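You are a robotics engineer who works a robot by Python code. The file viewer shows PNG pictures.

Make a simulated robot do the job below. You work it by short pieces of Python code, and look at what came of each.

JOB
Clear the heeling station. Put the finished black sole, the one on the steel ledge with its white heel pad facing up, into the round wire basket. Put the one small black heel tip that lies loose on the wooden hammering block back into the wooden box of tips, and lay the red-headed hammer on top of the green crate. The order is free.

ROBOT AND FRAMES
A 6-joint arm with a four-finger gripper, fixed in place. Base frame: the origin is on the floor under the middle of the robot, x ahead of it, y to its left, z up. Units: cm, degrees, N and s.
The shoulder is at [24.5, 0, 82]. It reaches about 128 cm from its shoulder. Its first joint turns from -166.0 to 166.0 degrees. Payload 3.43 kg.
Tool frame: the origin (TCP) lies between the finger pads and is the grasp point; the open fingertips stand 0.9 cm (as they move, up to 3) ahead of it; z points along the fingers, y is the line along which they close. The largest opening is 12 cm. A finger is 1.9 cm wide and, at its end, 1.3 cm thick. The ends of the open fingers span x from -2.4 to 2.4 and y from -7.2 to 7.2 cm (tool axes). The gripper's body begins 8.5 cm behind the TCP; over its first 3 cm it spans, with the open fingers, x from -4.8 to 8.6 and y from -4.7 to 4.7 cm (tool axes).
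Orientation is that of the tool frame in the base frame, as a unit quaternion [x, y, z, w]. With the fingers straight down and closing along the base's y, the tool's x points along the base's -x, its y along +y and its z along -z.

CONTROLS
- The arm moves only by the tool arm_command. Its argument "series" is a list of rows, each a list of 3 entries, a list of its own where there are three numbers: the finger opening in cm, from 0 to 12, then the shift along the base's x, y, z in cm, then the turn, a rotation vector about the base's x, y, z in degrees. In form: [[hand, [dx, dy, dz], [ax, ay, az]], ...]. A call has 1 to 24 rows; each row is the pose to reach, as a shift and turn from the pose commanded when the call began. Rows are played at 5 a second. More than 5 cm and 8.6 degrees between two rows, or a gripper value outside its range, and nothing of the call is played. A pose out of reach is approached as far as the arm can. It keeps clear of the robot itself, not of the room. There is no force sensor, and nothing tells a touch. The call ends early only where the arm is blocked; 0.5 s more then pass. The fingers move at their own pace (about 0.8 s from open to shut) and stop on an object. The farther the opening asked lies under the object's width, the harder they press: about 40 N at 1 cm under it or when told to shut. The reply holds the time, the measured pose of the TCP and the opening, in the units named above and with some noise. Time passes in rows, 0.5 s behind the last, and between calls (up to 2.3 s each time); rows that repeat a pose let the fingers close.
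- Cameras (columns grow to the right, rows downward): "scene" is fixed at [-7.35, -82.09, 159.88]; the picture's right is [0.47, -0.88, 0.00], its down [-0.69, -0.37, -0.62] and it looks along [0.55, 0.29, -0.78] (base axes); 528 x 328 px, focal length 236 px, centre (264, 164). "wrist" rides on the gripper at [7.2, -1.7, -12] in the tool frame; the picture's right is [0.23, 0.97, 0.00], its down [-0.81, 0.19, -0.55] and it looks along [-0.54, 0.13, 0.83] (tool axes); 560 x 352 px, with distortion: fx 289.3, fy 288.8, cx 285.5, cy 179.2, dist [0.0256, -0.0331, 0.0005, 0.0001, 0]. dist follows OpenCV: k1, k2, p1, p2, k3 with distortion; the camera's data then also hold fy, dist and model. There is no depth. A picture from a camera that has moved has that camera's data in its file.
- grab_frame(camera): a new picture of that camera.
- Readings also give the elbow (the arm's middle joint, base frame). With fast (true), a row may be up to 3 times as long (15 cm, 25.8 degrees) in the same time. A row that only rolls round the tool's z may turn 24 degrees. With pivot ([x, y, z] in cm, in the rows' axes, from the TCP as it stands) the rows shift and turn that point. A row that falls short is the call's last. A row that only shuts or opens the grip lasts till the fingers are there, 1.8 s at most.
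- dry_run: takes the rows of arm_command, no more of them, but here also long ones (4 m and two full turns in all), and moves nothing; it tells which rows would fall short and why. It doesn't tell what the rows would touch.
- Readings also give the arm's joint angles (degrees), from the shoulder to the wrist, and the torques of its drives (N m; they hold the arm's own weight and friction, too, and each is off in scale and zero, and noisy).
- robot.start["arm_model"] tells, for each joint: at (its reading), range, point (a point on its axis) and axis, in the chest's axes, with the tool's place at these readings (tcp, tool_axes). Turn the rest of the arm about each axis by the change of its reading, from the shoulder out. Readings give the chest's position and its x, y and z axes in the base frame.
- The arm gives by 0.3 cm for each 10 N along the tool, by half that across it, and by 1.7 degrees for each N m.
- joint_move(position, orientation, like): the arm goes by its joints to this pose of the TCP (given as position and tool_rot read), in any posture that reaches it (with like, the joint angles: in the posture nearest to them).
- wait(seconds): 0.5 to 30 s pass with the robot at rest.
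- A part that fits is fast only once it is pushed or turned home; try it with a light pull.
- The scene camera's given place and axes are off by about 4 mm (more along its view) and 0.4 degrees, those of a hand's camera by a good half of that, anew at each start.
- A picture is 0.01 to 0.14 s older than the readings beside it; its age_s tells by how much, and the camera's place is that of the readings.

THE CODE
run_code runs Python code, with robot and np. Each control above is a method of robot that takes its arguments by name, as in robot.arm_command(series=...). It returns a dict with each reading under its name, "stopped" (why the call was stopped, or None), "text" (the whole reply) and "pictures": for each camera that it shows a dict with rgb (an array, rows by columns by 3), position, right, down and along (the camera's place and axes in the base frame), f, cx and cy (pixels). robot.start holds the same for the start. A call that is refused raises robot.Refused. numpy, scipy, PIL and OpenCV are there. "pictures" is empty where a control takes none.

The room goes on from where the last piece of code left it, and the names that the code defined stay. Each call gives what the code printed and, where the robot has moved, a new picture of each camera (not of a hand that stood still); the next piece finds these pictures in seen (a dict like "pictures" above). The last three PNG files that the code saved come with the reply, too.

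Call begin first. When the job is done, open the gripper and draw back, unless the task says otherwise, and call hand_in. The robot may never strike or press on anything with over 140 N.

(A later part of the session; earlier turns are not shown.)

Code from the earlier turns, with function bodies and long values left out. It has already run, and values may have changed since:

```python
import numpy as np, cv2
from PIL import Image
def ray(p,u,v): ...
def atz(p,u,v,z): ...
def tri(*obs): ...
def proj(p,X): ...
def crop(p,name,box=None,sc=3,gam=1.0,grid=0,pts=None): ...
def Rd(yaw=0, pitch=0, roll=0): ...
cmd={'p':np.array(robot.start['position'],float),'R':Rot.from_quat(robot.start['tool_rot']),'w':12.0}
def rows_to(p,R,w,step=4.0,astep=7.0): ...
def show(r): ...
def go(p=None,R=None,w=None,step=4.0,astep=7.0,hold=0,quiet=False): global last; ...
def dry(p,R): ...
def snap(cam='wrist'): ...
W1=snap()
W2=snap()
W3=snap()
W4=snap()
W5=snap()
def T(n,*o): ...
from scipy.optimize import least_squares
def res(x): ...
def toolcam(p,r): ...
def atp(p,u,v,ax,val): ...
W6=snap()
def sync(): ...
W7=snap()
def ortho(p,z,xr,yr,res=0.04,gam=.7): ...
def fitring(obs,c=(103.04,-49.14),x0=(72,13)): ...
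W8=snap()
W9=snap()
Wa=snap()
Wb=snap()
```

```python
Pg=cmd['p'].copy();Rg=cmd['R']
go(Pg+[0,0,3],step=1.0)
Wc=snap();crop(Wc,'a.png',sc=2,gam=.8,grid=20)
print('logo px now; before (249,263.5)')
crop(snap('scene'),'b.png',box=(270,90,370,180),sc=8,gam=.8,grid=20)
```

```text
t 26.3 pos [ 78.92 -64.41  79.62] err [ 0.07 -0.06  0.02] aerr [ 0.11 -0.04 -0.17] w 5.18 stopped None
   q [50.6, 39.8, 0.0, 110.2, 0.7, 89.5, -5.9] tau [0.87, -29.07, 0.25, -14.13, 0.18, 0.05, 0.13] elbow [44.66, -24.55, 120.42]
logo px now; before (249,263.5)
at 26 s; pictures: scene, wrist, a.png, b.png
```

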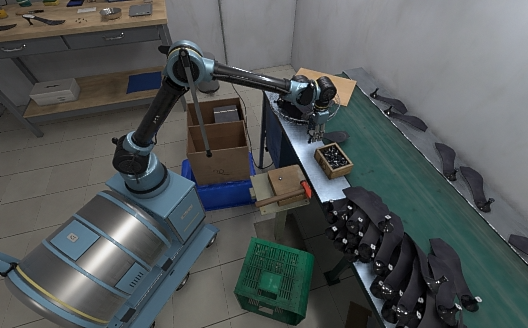

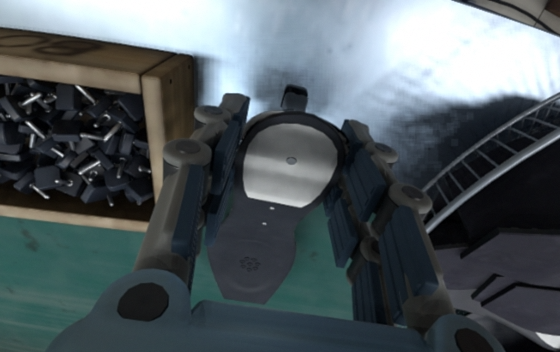

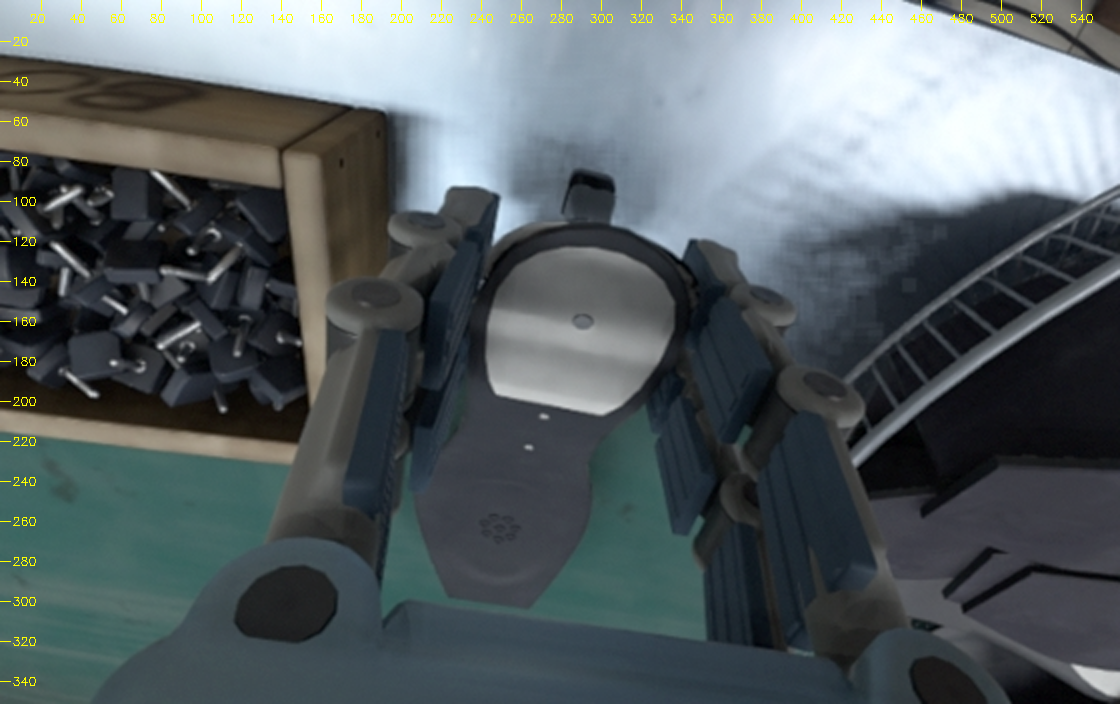

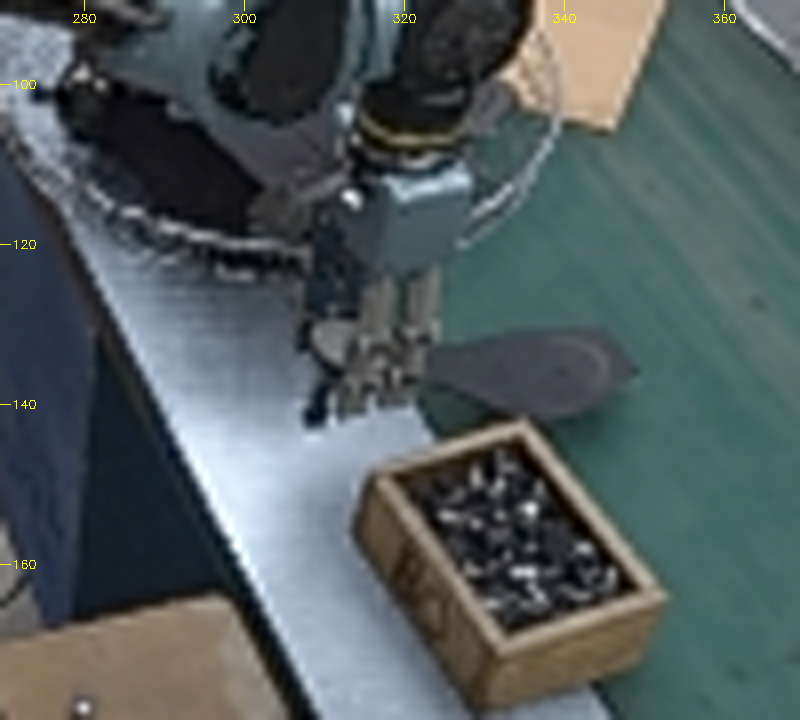

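```python
go([78.85,-64.35,94],step=2.5)
Rp=Rd(33,-17)
# sole points in tool frame (x = -along, z = down)
SP={'foot':[1.7,0,6.9],'back':[3.3,0,-.4],'waist':[-7,0,4.3],'foreL':[-12.5,4,6.9],'foreR':[-12.5,-4,6.9],'logo':[-14.8,0,7],'toeL':[-20.2,2.1,6.7],'toeR':[-20.2,-2.1,6.7],
 'tipL1':[2.4,4.5,2.5],'tipL2':[-2.4,4.5,2.5],'tipR1':[2.4,-4.5,2.5],'tipR2':[-2.4,-4.5,2.5]}
Pp=np.array([101.3,-61.9,81.3])
for k,v in SP.items():
    X=Pp+Rp.apply(v);print(k,X,'r %.1f'%np.linalg.norm(X[:2]-[103.04,-49.14]))
dry(Pp+[0,0,11],Rp);dry(Pp,Rp)
```

```text
t 27.9 pos [ 78.82 -64.36  94.16] err [-0.03 -0.01  0.16] aerr [ 0.11 -0.04 -0.17] w 5.18 stopped None
   q [50.6, 35.8, 0.0, 93.8, 0.7, 89.5, -5.9] tau [0.62, -28.16, 0.25, -15.48, 0.11, -0.04, 0.13] elbow [43.14, -22.4, 122.61]
foot [101.63 -61.69  74.2 ] r 12.6
back [ 98.56 -63.68  80.72] r 15.2
waist [107.97 -57.57  79.23] r 9.8
foreL [110.84 -50.94  78.36] r 8.0
foreR [115.2  -57.65  78.36] r 14.8
logo [114.89 -53.08  78.93] r 12.5
toeL [118.   -48.55  80.8 ] r 15.0
toeR [120.29 -52.07  80.8 ] r 17.5
tipL1 [ 97.54 -58.98  78.21] r 11.3
tipL2 [101.39 -56.48  79.61] r 7.5
tipR1 [102.44 -66.53  78.21] r 17.4
tipR2 [106.29 -64.03  79.61] r 15.2
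every row is in reach
every row is in reach
at 28 s; pictures: scene, wrist
```

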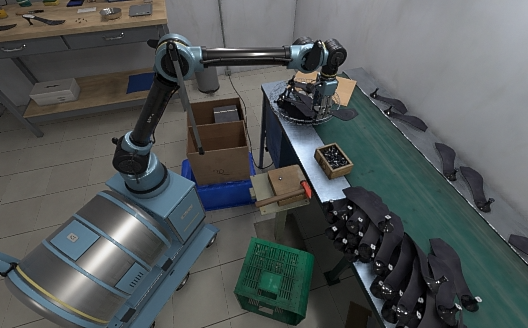

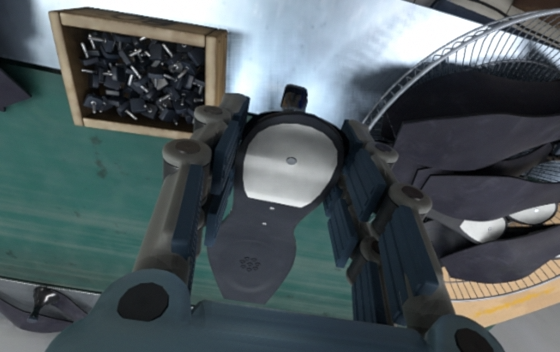

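```python
go([86,-63.5,94],Rp,step=2.5,astep=5)
go(Pp+[0,0,11],Rp,step=2.5)
Wd=snap();crop(Wd,'a.png',sc=2,gam=.7,grid=20)
go(Pp+[0,0,3.5],Rp,step=2)
We=snap();crop(We,'b.png',sc=3,gam=.6,grid=20)
crop(snap('scene'),'c.png',box=(265,55,365,145),sc=9,gam=.7,grid=20)
```

```text
t 31.5 pos [ 86.   -63.47  94.09] err [0.   0.03 0.09] aerr [ 0.12 -0.22 -0.35] w 5.18 stopped None
   q [51.3, 40.2, 0.0, 92.3, 17.8, 87.9, -84.4] tau [1.24, -30.46, 0.03, -15.39, 0.78, -0.08, 0.04] elbow [44.67, -24.93, 120.01]
t 33.3 pos [101.44 -61.92  92.35] err [ 0.14 -0.02  0.05] aerr [ 0.26  0.06 -0.2 ] w 5.18 stopped None
   q [43.5, 58.2, 0.0, 78.7, 17.2, 85.6, -76.9] tau [1.29, -33.75, 0.09, -15.58, 0.63, -0.08, 0.11] elbow [55.31, -28.99, 108.26]
t 34.6 pos [101.37 -61.86  84.81] err [0.07 0.04 0.01] aerr [ 0.18 -0.09 -0.22] w 5.18 stopped None
   q [43.5, 56.2, 0.0, 90.5, 17.3, 85.5, -76.9] tau [0.91, -34.9, -0.3, -15.81, 0.65, -0.21, 0.23] elbow [54.94, -28.52, 109.52]
at 35 s; pictures: scene, wrist, a.png, b.png, c.png
```

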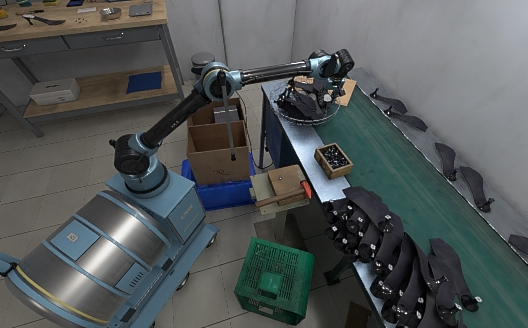

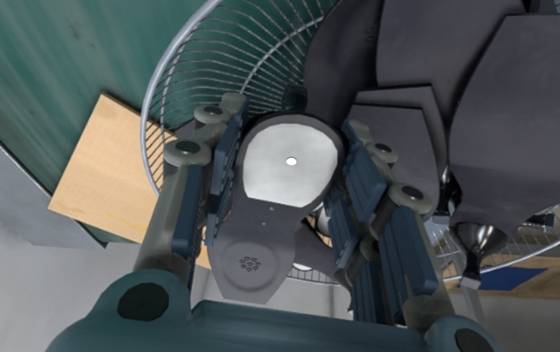

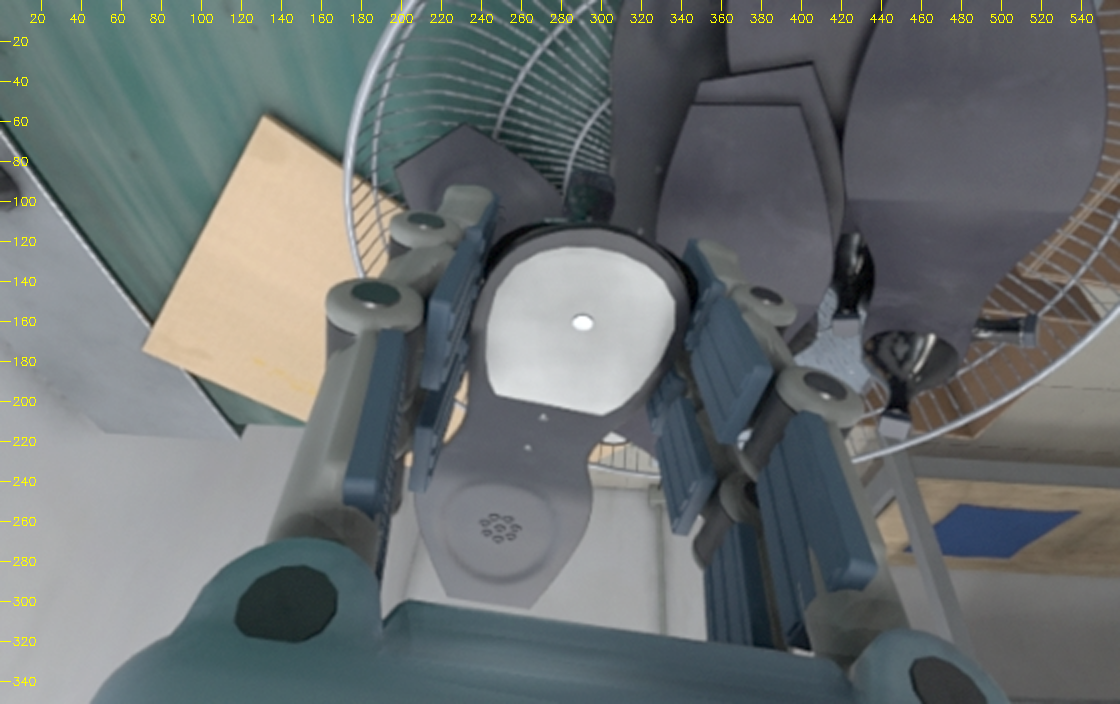

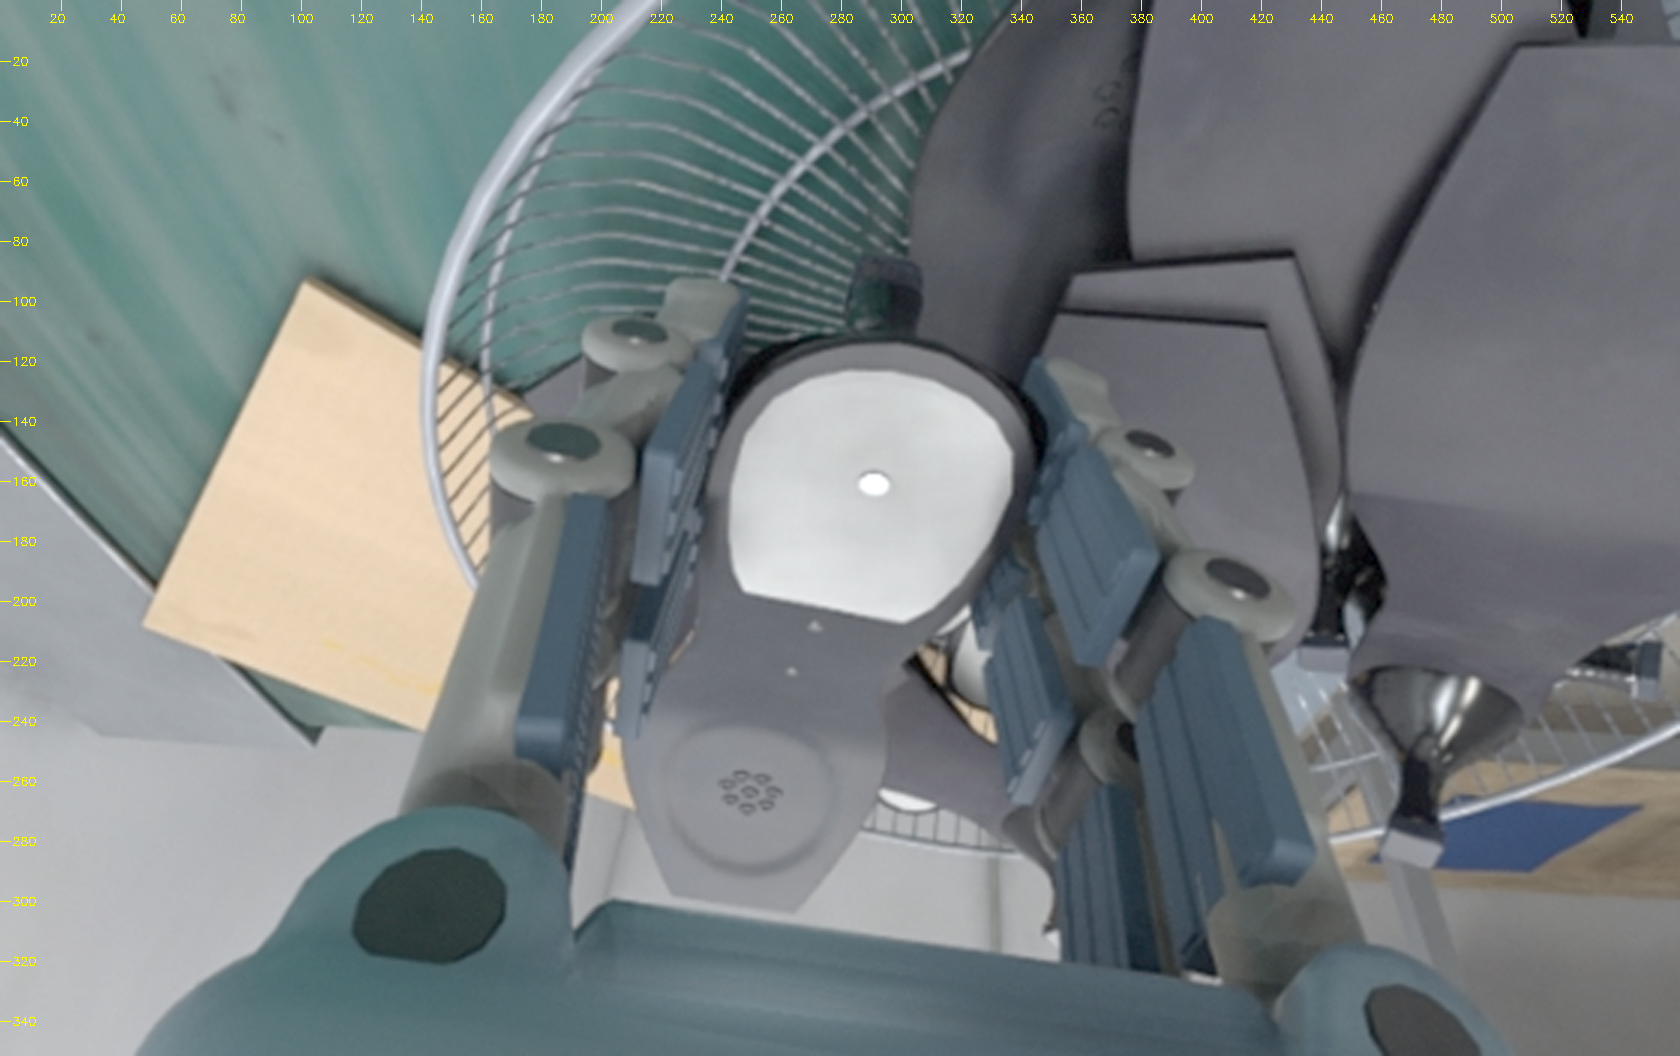

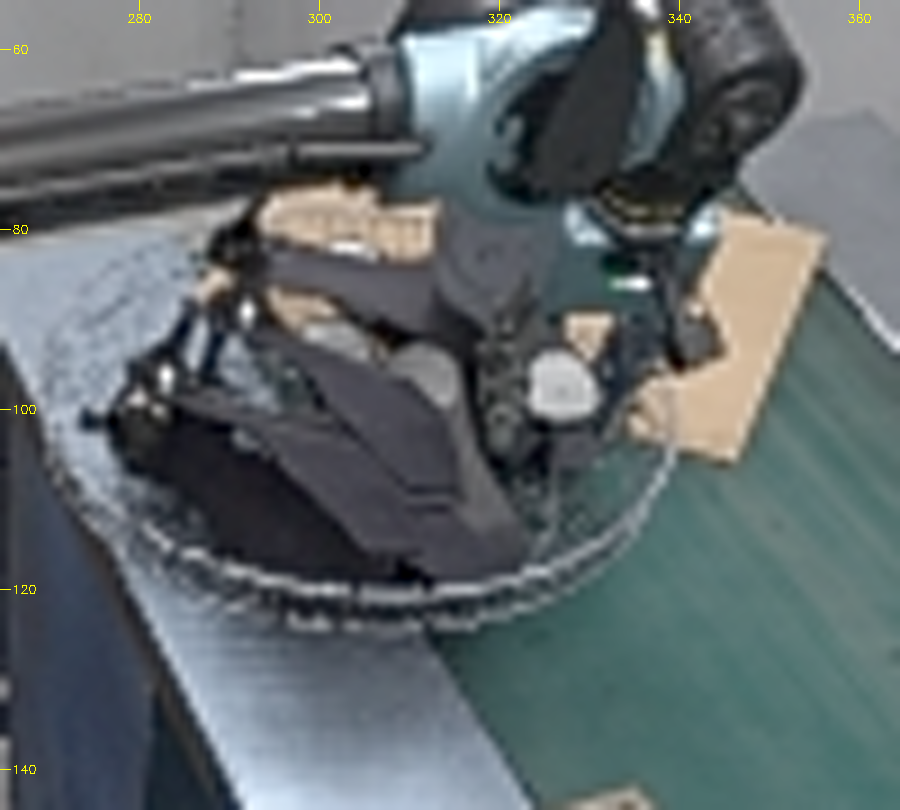

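```python
def track(pa,pb,u,v,h=12,s=10):
    a=cv2.cvtColor(pa['rgb'],cv2.COLOR_RGB2GRAY).astype(np.float32);b=cv2.cvtColor(pb['rgb'],cv2.COLOR_RGB2GRAY).astype(np.float32)
    u=int(u);v=int(v);t=a[v-h:v+h+1,u-h:u+h+1];w=b[v-h-s:v+h+s+1,u-h-s:u+h+s+1]
    t=cv2.resize(t,None,fx=4,fy=4,interpolation=cv2.INTER_CUBIC);w=cv2.resize(w,None,fx=4,fy=4,interpolation=cv2.INTER_CUBIC)
    m=cv2.matchTemplate(w,t,cv2.TM_CCOEFF_NORMED);_,q,_,l=cv2.minMaxLoc(m)
    return np.array([l[0]/4-s,l[1]/4-s]),round(q,2)
for dz in (2.2,1.4,0.7,0):
    r=go(Pp+[0,0,dz],Rp,step=1,quiet=True);Wf=snap();d,q=track(We,Wf,249,263)
    print(dz,d,q,r['position'],r['joint torques'])
    if np.abs(d).max()>1: break
crop(Wf,'b.png',sc=3,gam=.6,grid=20)
crop(snap('scene'),'c.png',box=(265,55,365,145),sc=9,gam=.7,grid=20)
```

```text
2.2 [0. 0.] 1.0 [101.31, -61.85, 83.5] [1.09, -34.21, 0.12, -15.32, 0.58, -0.07, 0.08]
1.4 [0. 0.] 0.99 [101.26, -61.94, 82.64] [1.2, -34.46, -0.11, -15.46, 0.75, 0.0, 0.05]
0.7 [0. 0.] 0.99 [101.42, -61.86, 82.07] [0.83, -35.13, 0.23, -15.46, 0.75, -0.01, 0.11]
0 [0. 0.] 0.99 [101.32, -61.93, 81.33] [0.23, -34.99, 0.16, -15.02, 0.67, -0.04, 0.07]
at 37 s; pictures: scene, wrist, b.png, c.png
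```

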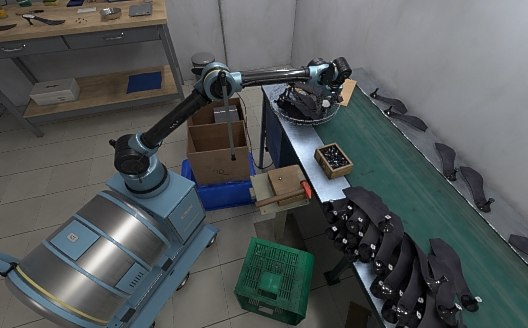

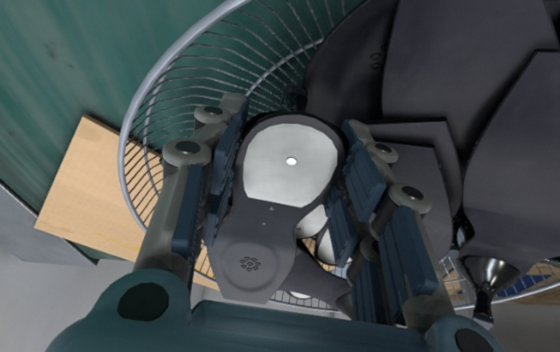

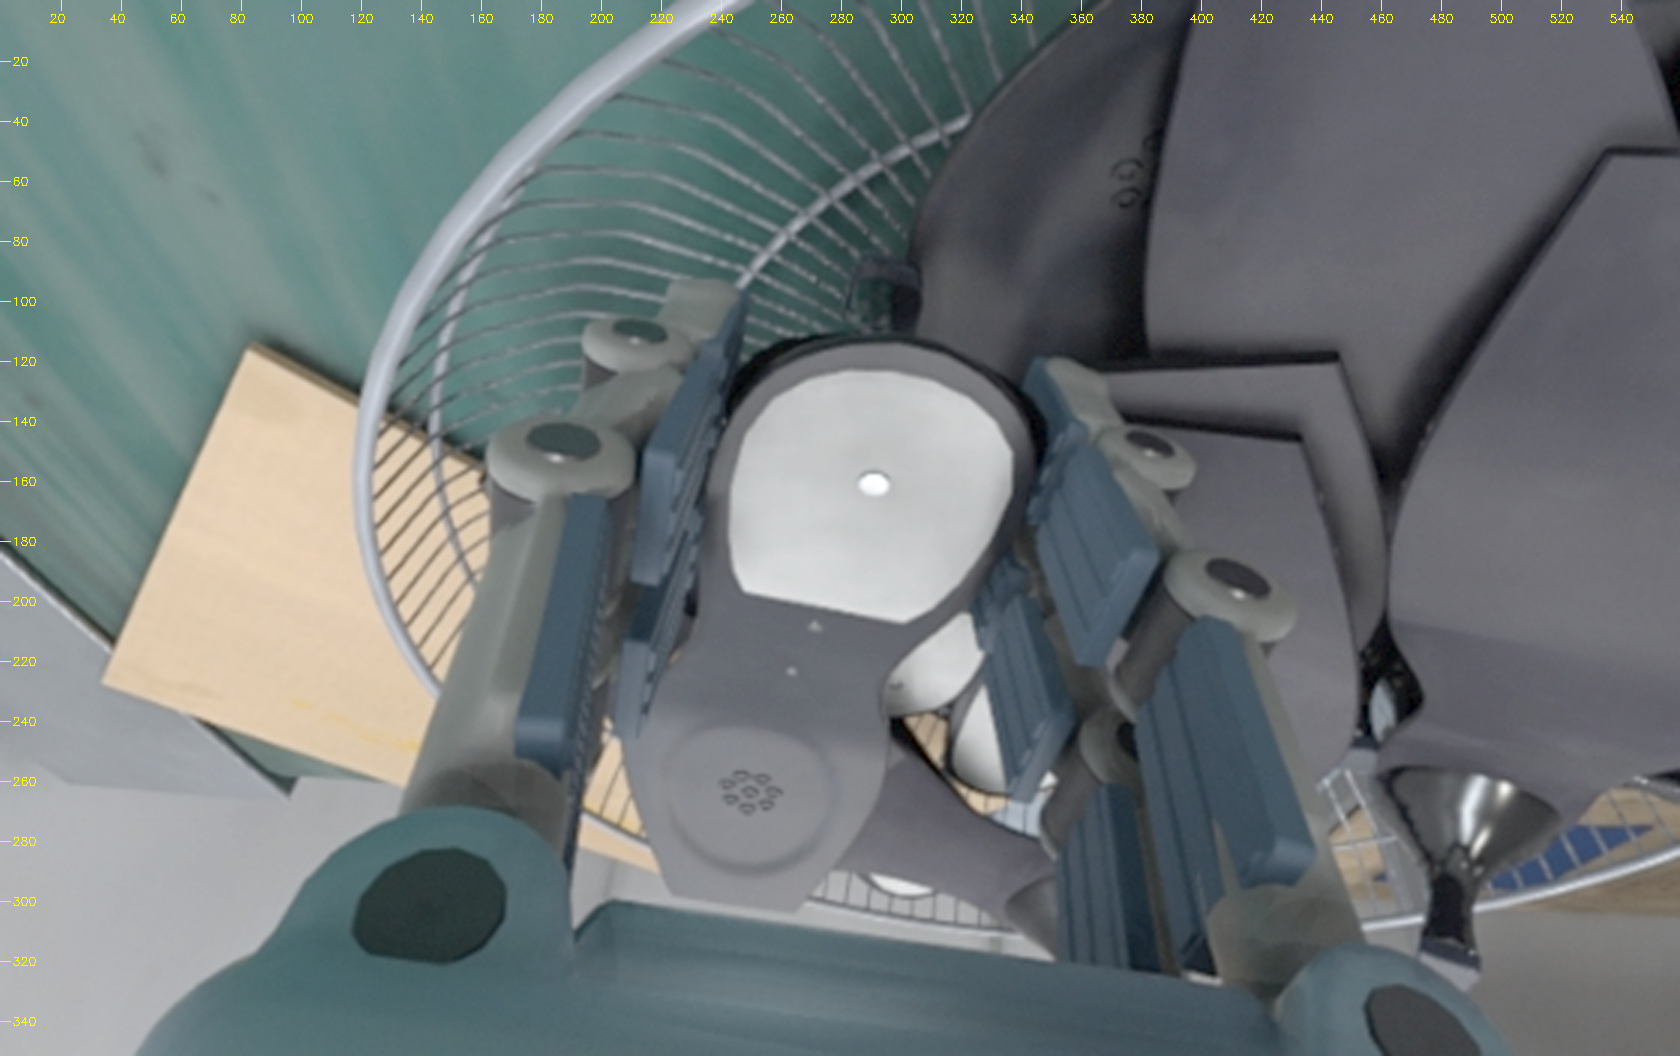

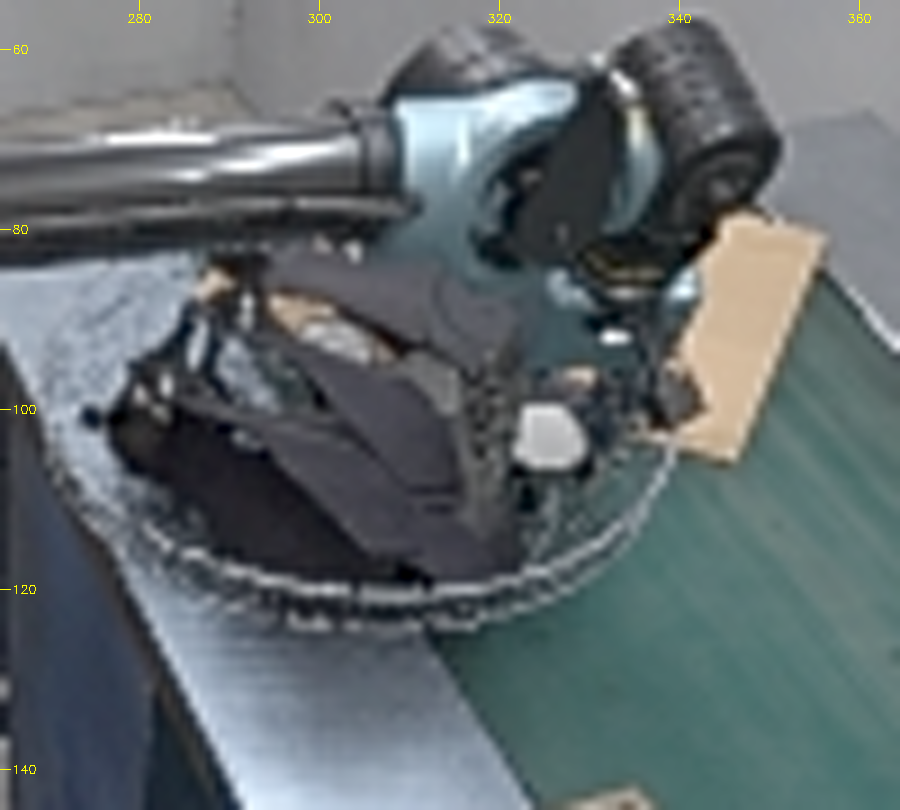

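```python
r=go(Pp+[0,0,-.6],Rp,step=.5);Wg=snap();print(track(We,Wg,249,263))
go(w=5.6,hold=2,quiet=True)
go(w=6.6,hold=4)
Wg=snap();crop(Wg,'b.png',sc=3,gam=.6,grid=20)
crop(snap('scene'),'c.png',box=(265,55,365,145),sc=9,gam=.7,grid=20)
```

```text
t 38.1 pos [101.34 -61.85  80.86] err [0.04 0.05 0.16] aerr [ 0.51 -0.36 -0.28] w 5.18 stopped None
   q [43.6, 56.6, 0.0, 95.4, 17.7, 85.5, -77.0] tau [0.9, -33.57, 0.02, -14.97, 0.42, -0.02, 0.09] elbow [54.33, -28.64, 109.22]
(array([0., 0.]), 0.99)
t 40.4 pos [101.39 -61.88  80.68] err [ 0.09  0.02 -0.02] aerr [ 0.18  0.27 -0.08] w 6.64 stopped None
   q [43.4, 56.9, 0.0, 95.1, 17.2, 85.8, -77.0] tau [0.51, -34.25, 0.06, -15.27, 0.53, -0.09, 0.16] elbow [54.57, -28.76, 109.22]
at 40 s; pictures: scene, wrist, b.png, c.png
```

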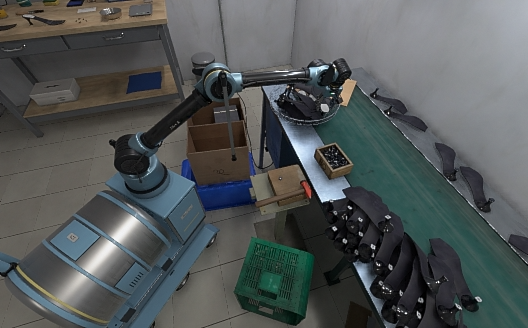

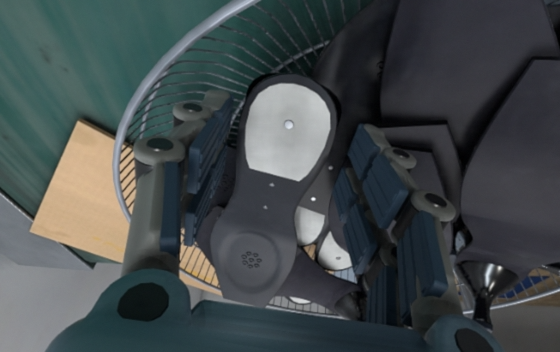

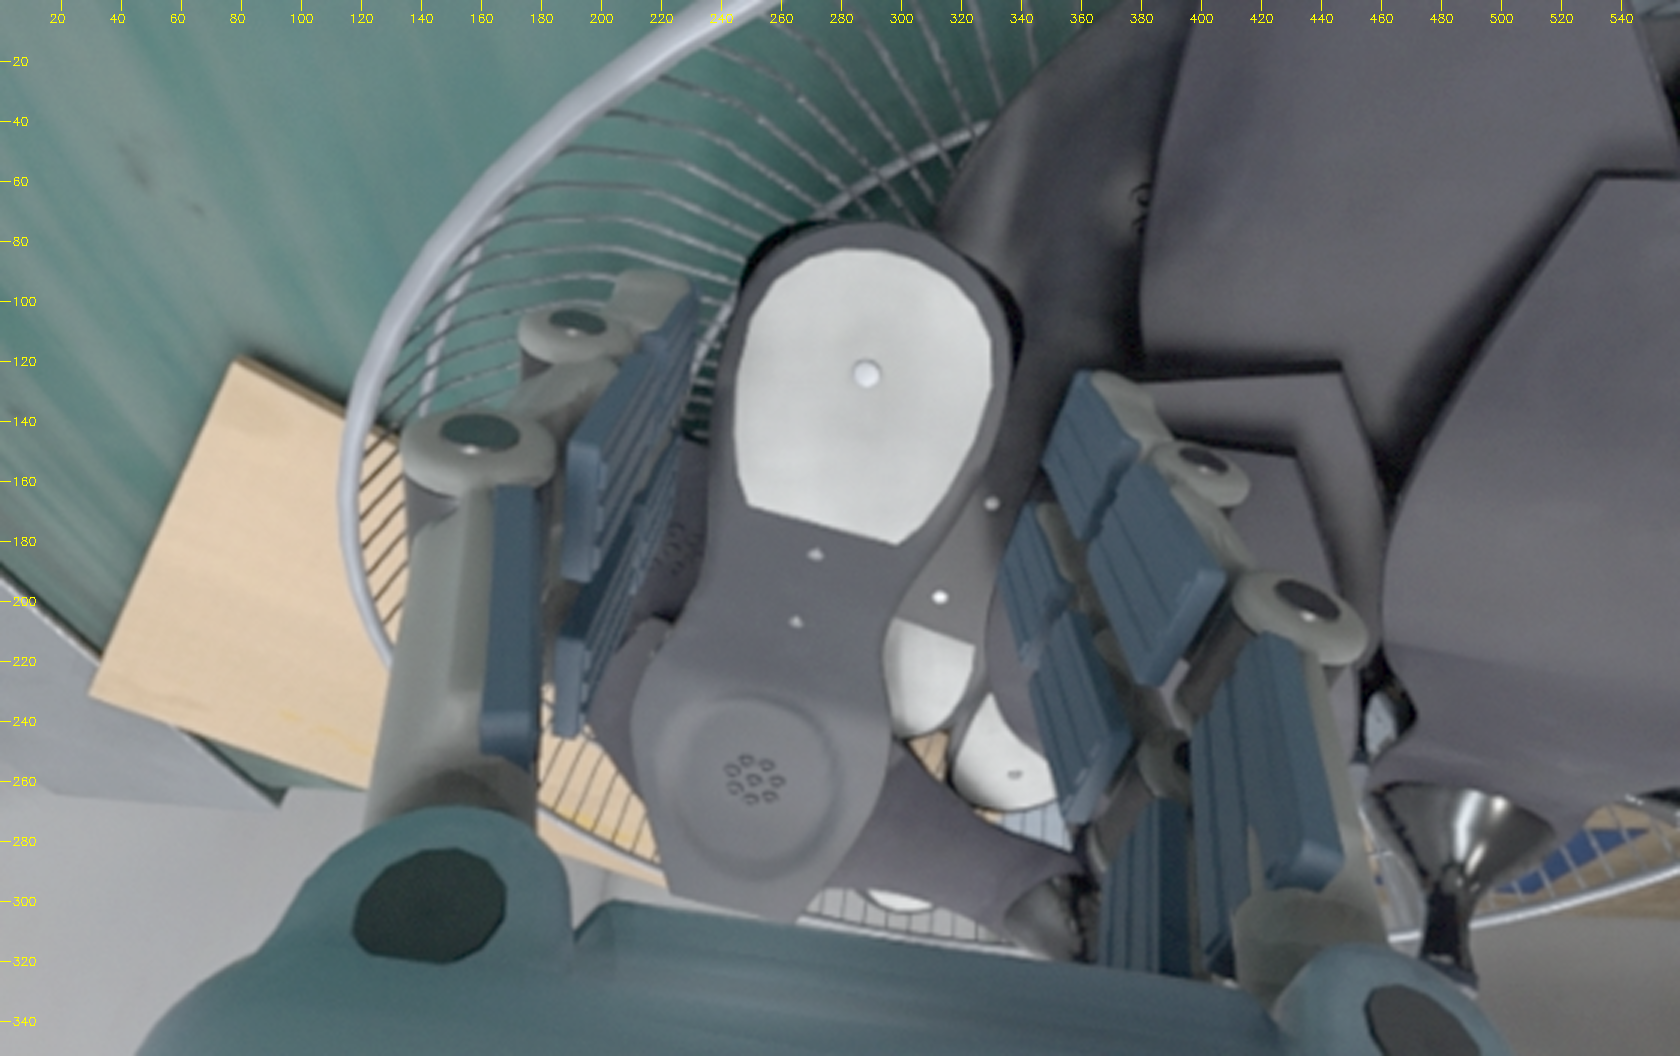

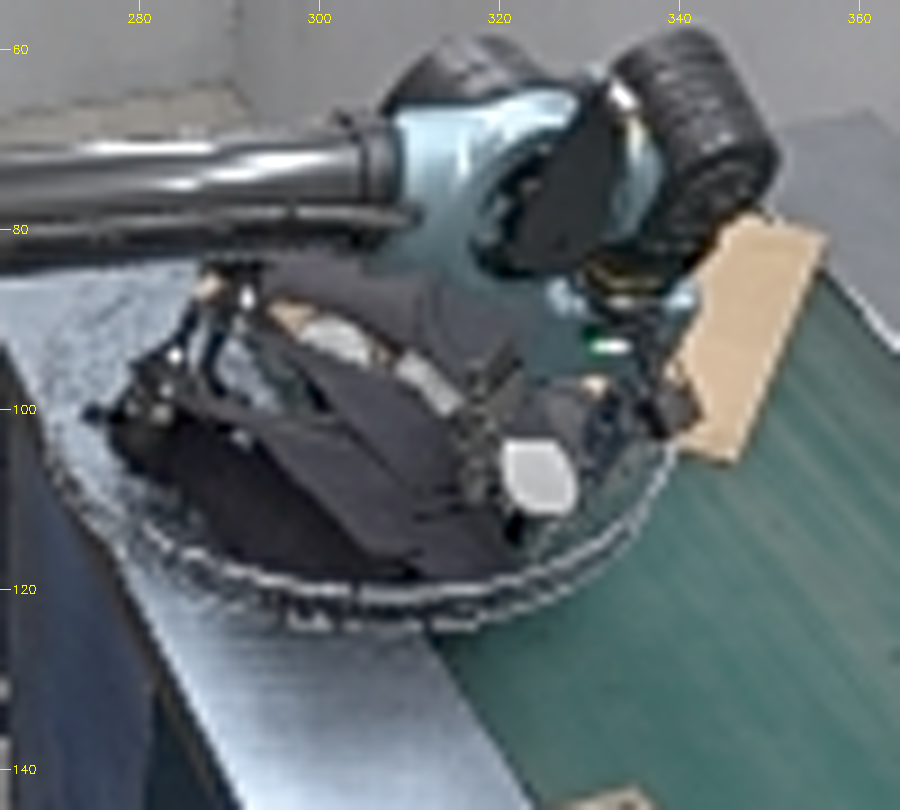

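```python
go(cmd['p']+Rp.apply([0,0,-10]),step=2)
go([88,-64,100],Rd(0),w=12)
Wh=snap();crop(Wh,'a.png',sc=3,gam=.7,grid=20)
go([46,-60,100],Rd(0))
crop(snap('scene'),'c.png',box=(265,55,365,145),sc=9,gam=.7,grid=20)
```

```text
t 41.9 pos [ 98.97 -63.55  90.3 ] err [ 0.12 -0.06  0.04] aerr [ 0.18  0.27 -0.08] w 6.64 stopped None
   q [45.2, 55.7, 0.0, 83.8, 17.3, 86.3, -78.7] tau [1.0, -34.44, 0.34, -15.19, 0.66, -0.23, 0.17] elbow [53.37, -28.88, 109.92]
t 43.4 pos [ 88.04 -63.96 100.01] err [0.04 0.04 0.01] aerr [ 0.23 -0.34 -0.23] w 12.02 stopped None
   q [46.1, 45.6, 0.0, 78.6, 1.0, 89.4, -45.9] tau [1.16, -30.7, 0.52, -14.61, 0.18, 0.11, 0.18] elbow [49.14, -25.55, 117.04]
t 46.0 pos [ 46.02 -59.89 100.08] err [0.02 0.11 0.08] aerr [ 0.11 -0.46  0.  ] w 12.02 stopped None
   q [71.8, 10.9, 0.0, 97.8, 1.2, 89.8, -71.8] tau [0.28, -17.23, -0.15, -14.52, 0.08, 0.17, 0.11] elbow [27.54, -9.13, 130.97]
at 46 s; pictures: scene, wrist, a.png, c.png
```

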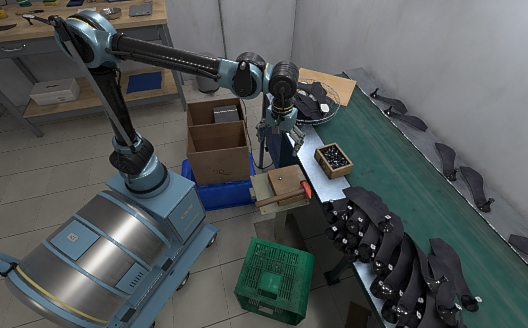

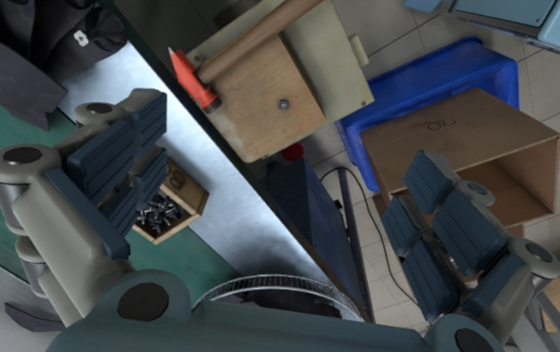

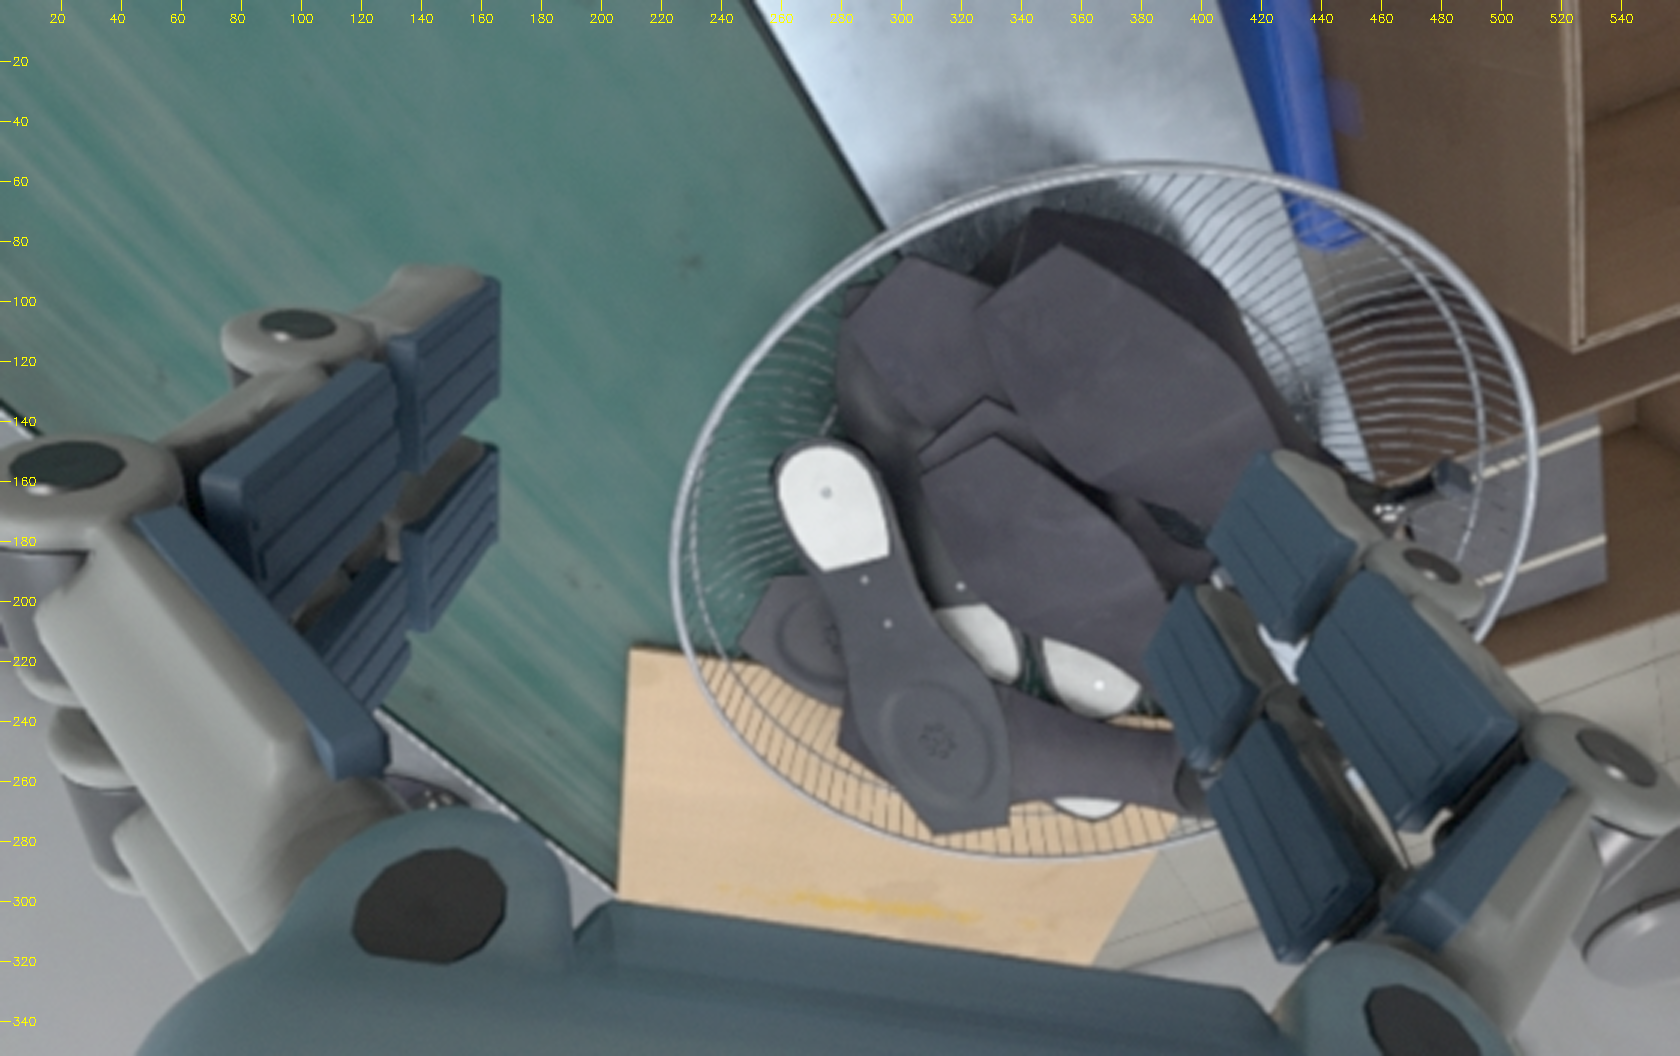

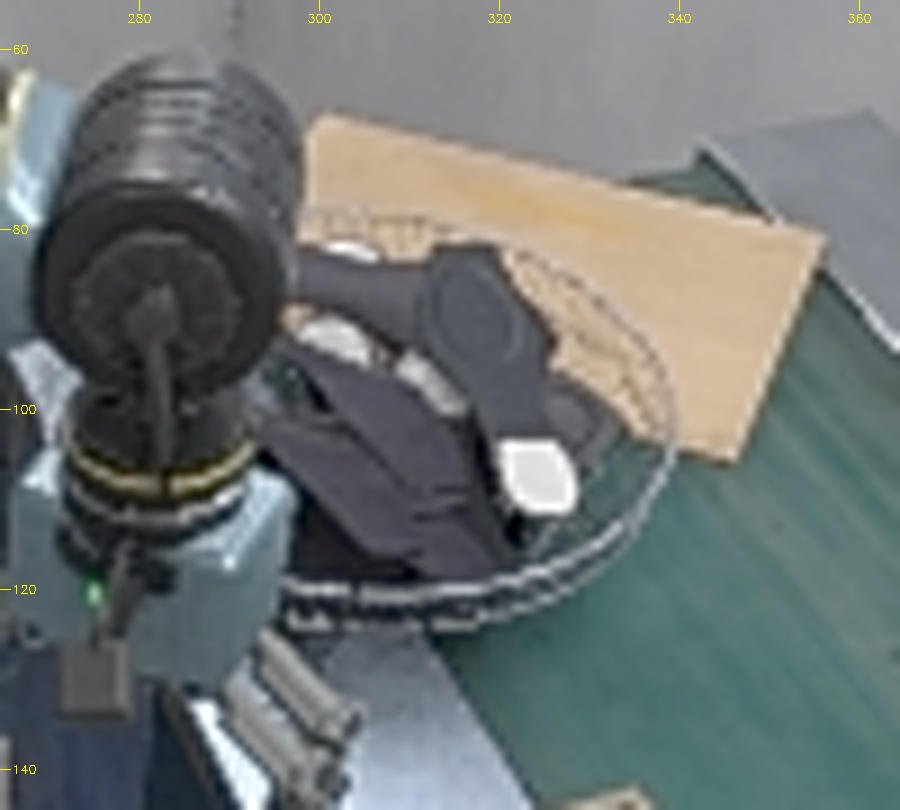

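```python
X1=snap()
go([51,-58.2,82],Rd(0));X2=snap()
go([55,-58.2,80],Rd(-45));X3=snap()
go([53,-59.5,80],Rd(45));X4=snap()
tip0=np.array([54.3,-58.3,67])
tiles=[]
for p in (X2,X3,X4):
    u,v=proj(p,tip0)[0].astype(int);print(u,v)
    crop(p,'t.png',box=(u-30,v-30,u+30,v+30),sc=9,gam=.7,grid=10);tiles.append(np.array(Image.open('t.png')))
Image.fromarray(np.hstack(tiles)).save('a.png')
crop(X3,'b.png',sc=3,gam=.8,grid=20)
crop(X2,'c.png',sc=3,gam=.8,grid=20)
```

```text
t 47.3 pos [ 51.05 -58.12  82.08] err [0.05 0.08 0.08] aerr [ 0.   -0.23 -0.11] w 12.02 stopped None
   q [66.7, 17.9, 0.0, 120.4, 0.9, 89.8, -66.6] tau [1.18, -19.83, -0.25, -13.19, 0.21, 0.17, 0.11] elbow [30.56, -13.97, 129.15]
t 49.1 pos [ 55.08 -58.25  80.04] err [ 0.08 -0.05  0.04] aerr [-0.3  -0.12 -0.43] w 12.02 stopped None
   q [63.3, 20.6, 0.0, 122.2, 0.6, 89.4, -17.9] tau [1.36, -20.17, 0.89, -12.67, 0.1, 0.06, 0.06] elbow [32.24, -15.82, 128.71]
t 52.2 pos [ 53.01 -59.53  80.06] err [ 0.01 -0.03  0.06] aerr [-0.04  0.11 -0.08] w 12.02 stopped None
   q [65.5, 21.1, 0.0, 122.0, 0.6, 89.7, -110.4] tau [0.97, -20.39, 0.04, -13.06, 0.11, -0.13, 0.18] elbow [32.03, -16.41, 128.41]
275 115
279 84
279 108
at 52 s; pictures: scene, wrist, a.png, b.png, c.png
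```

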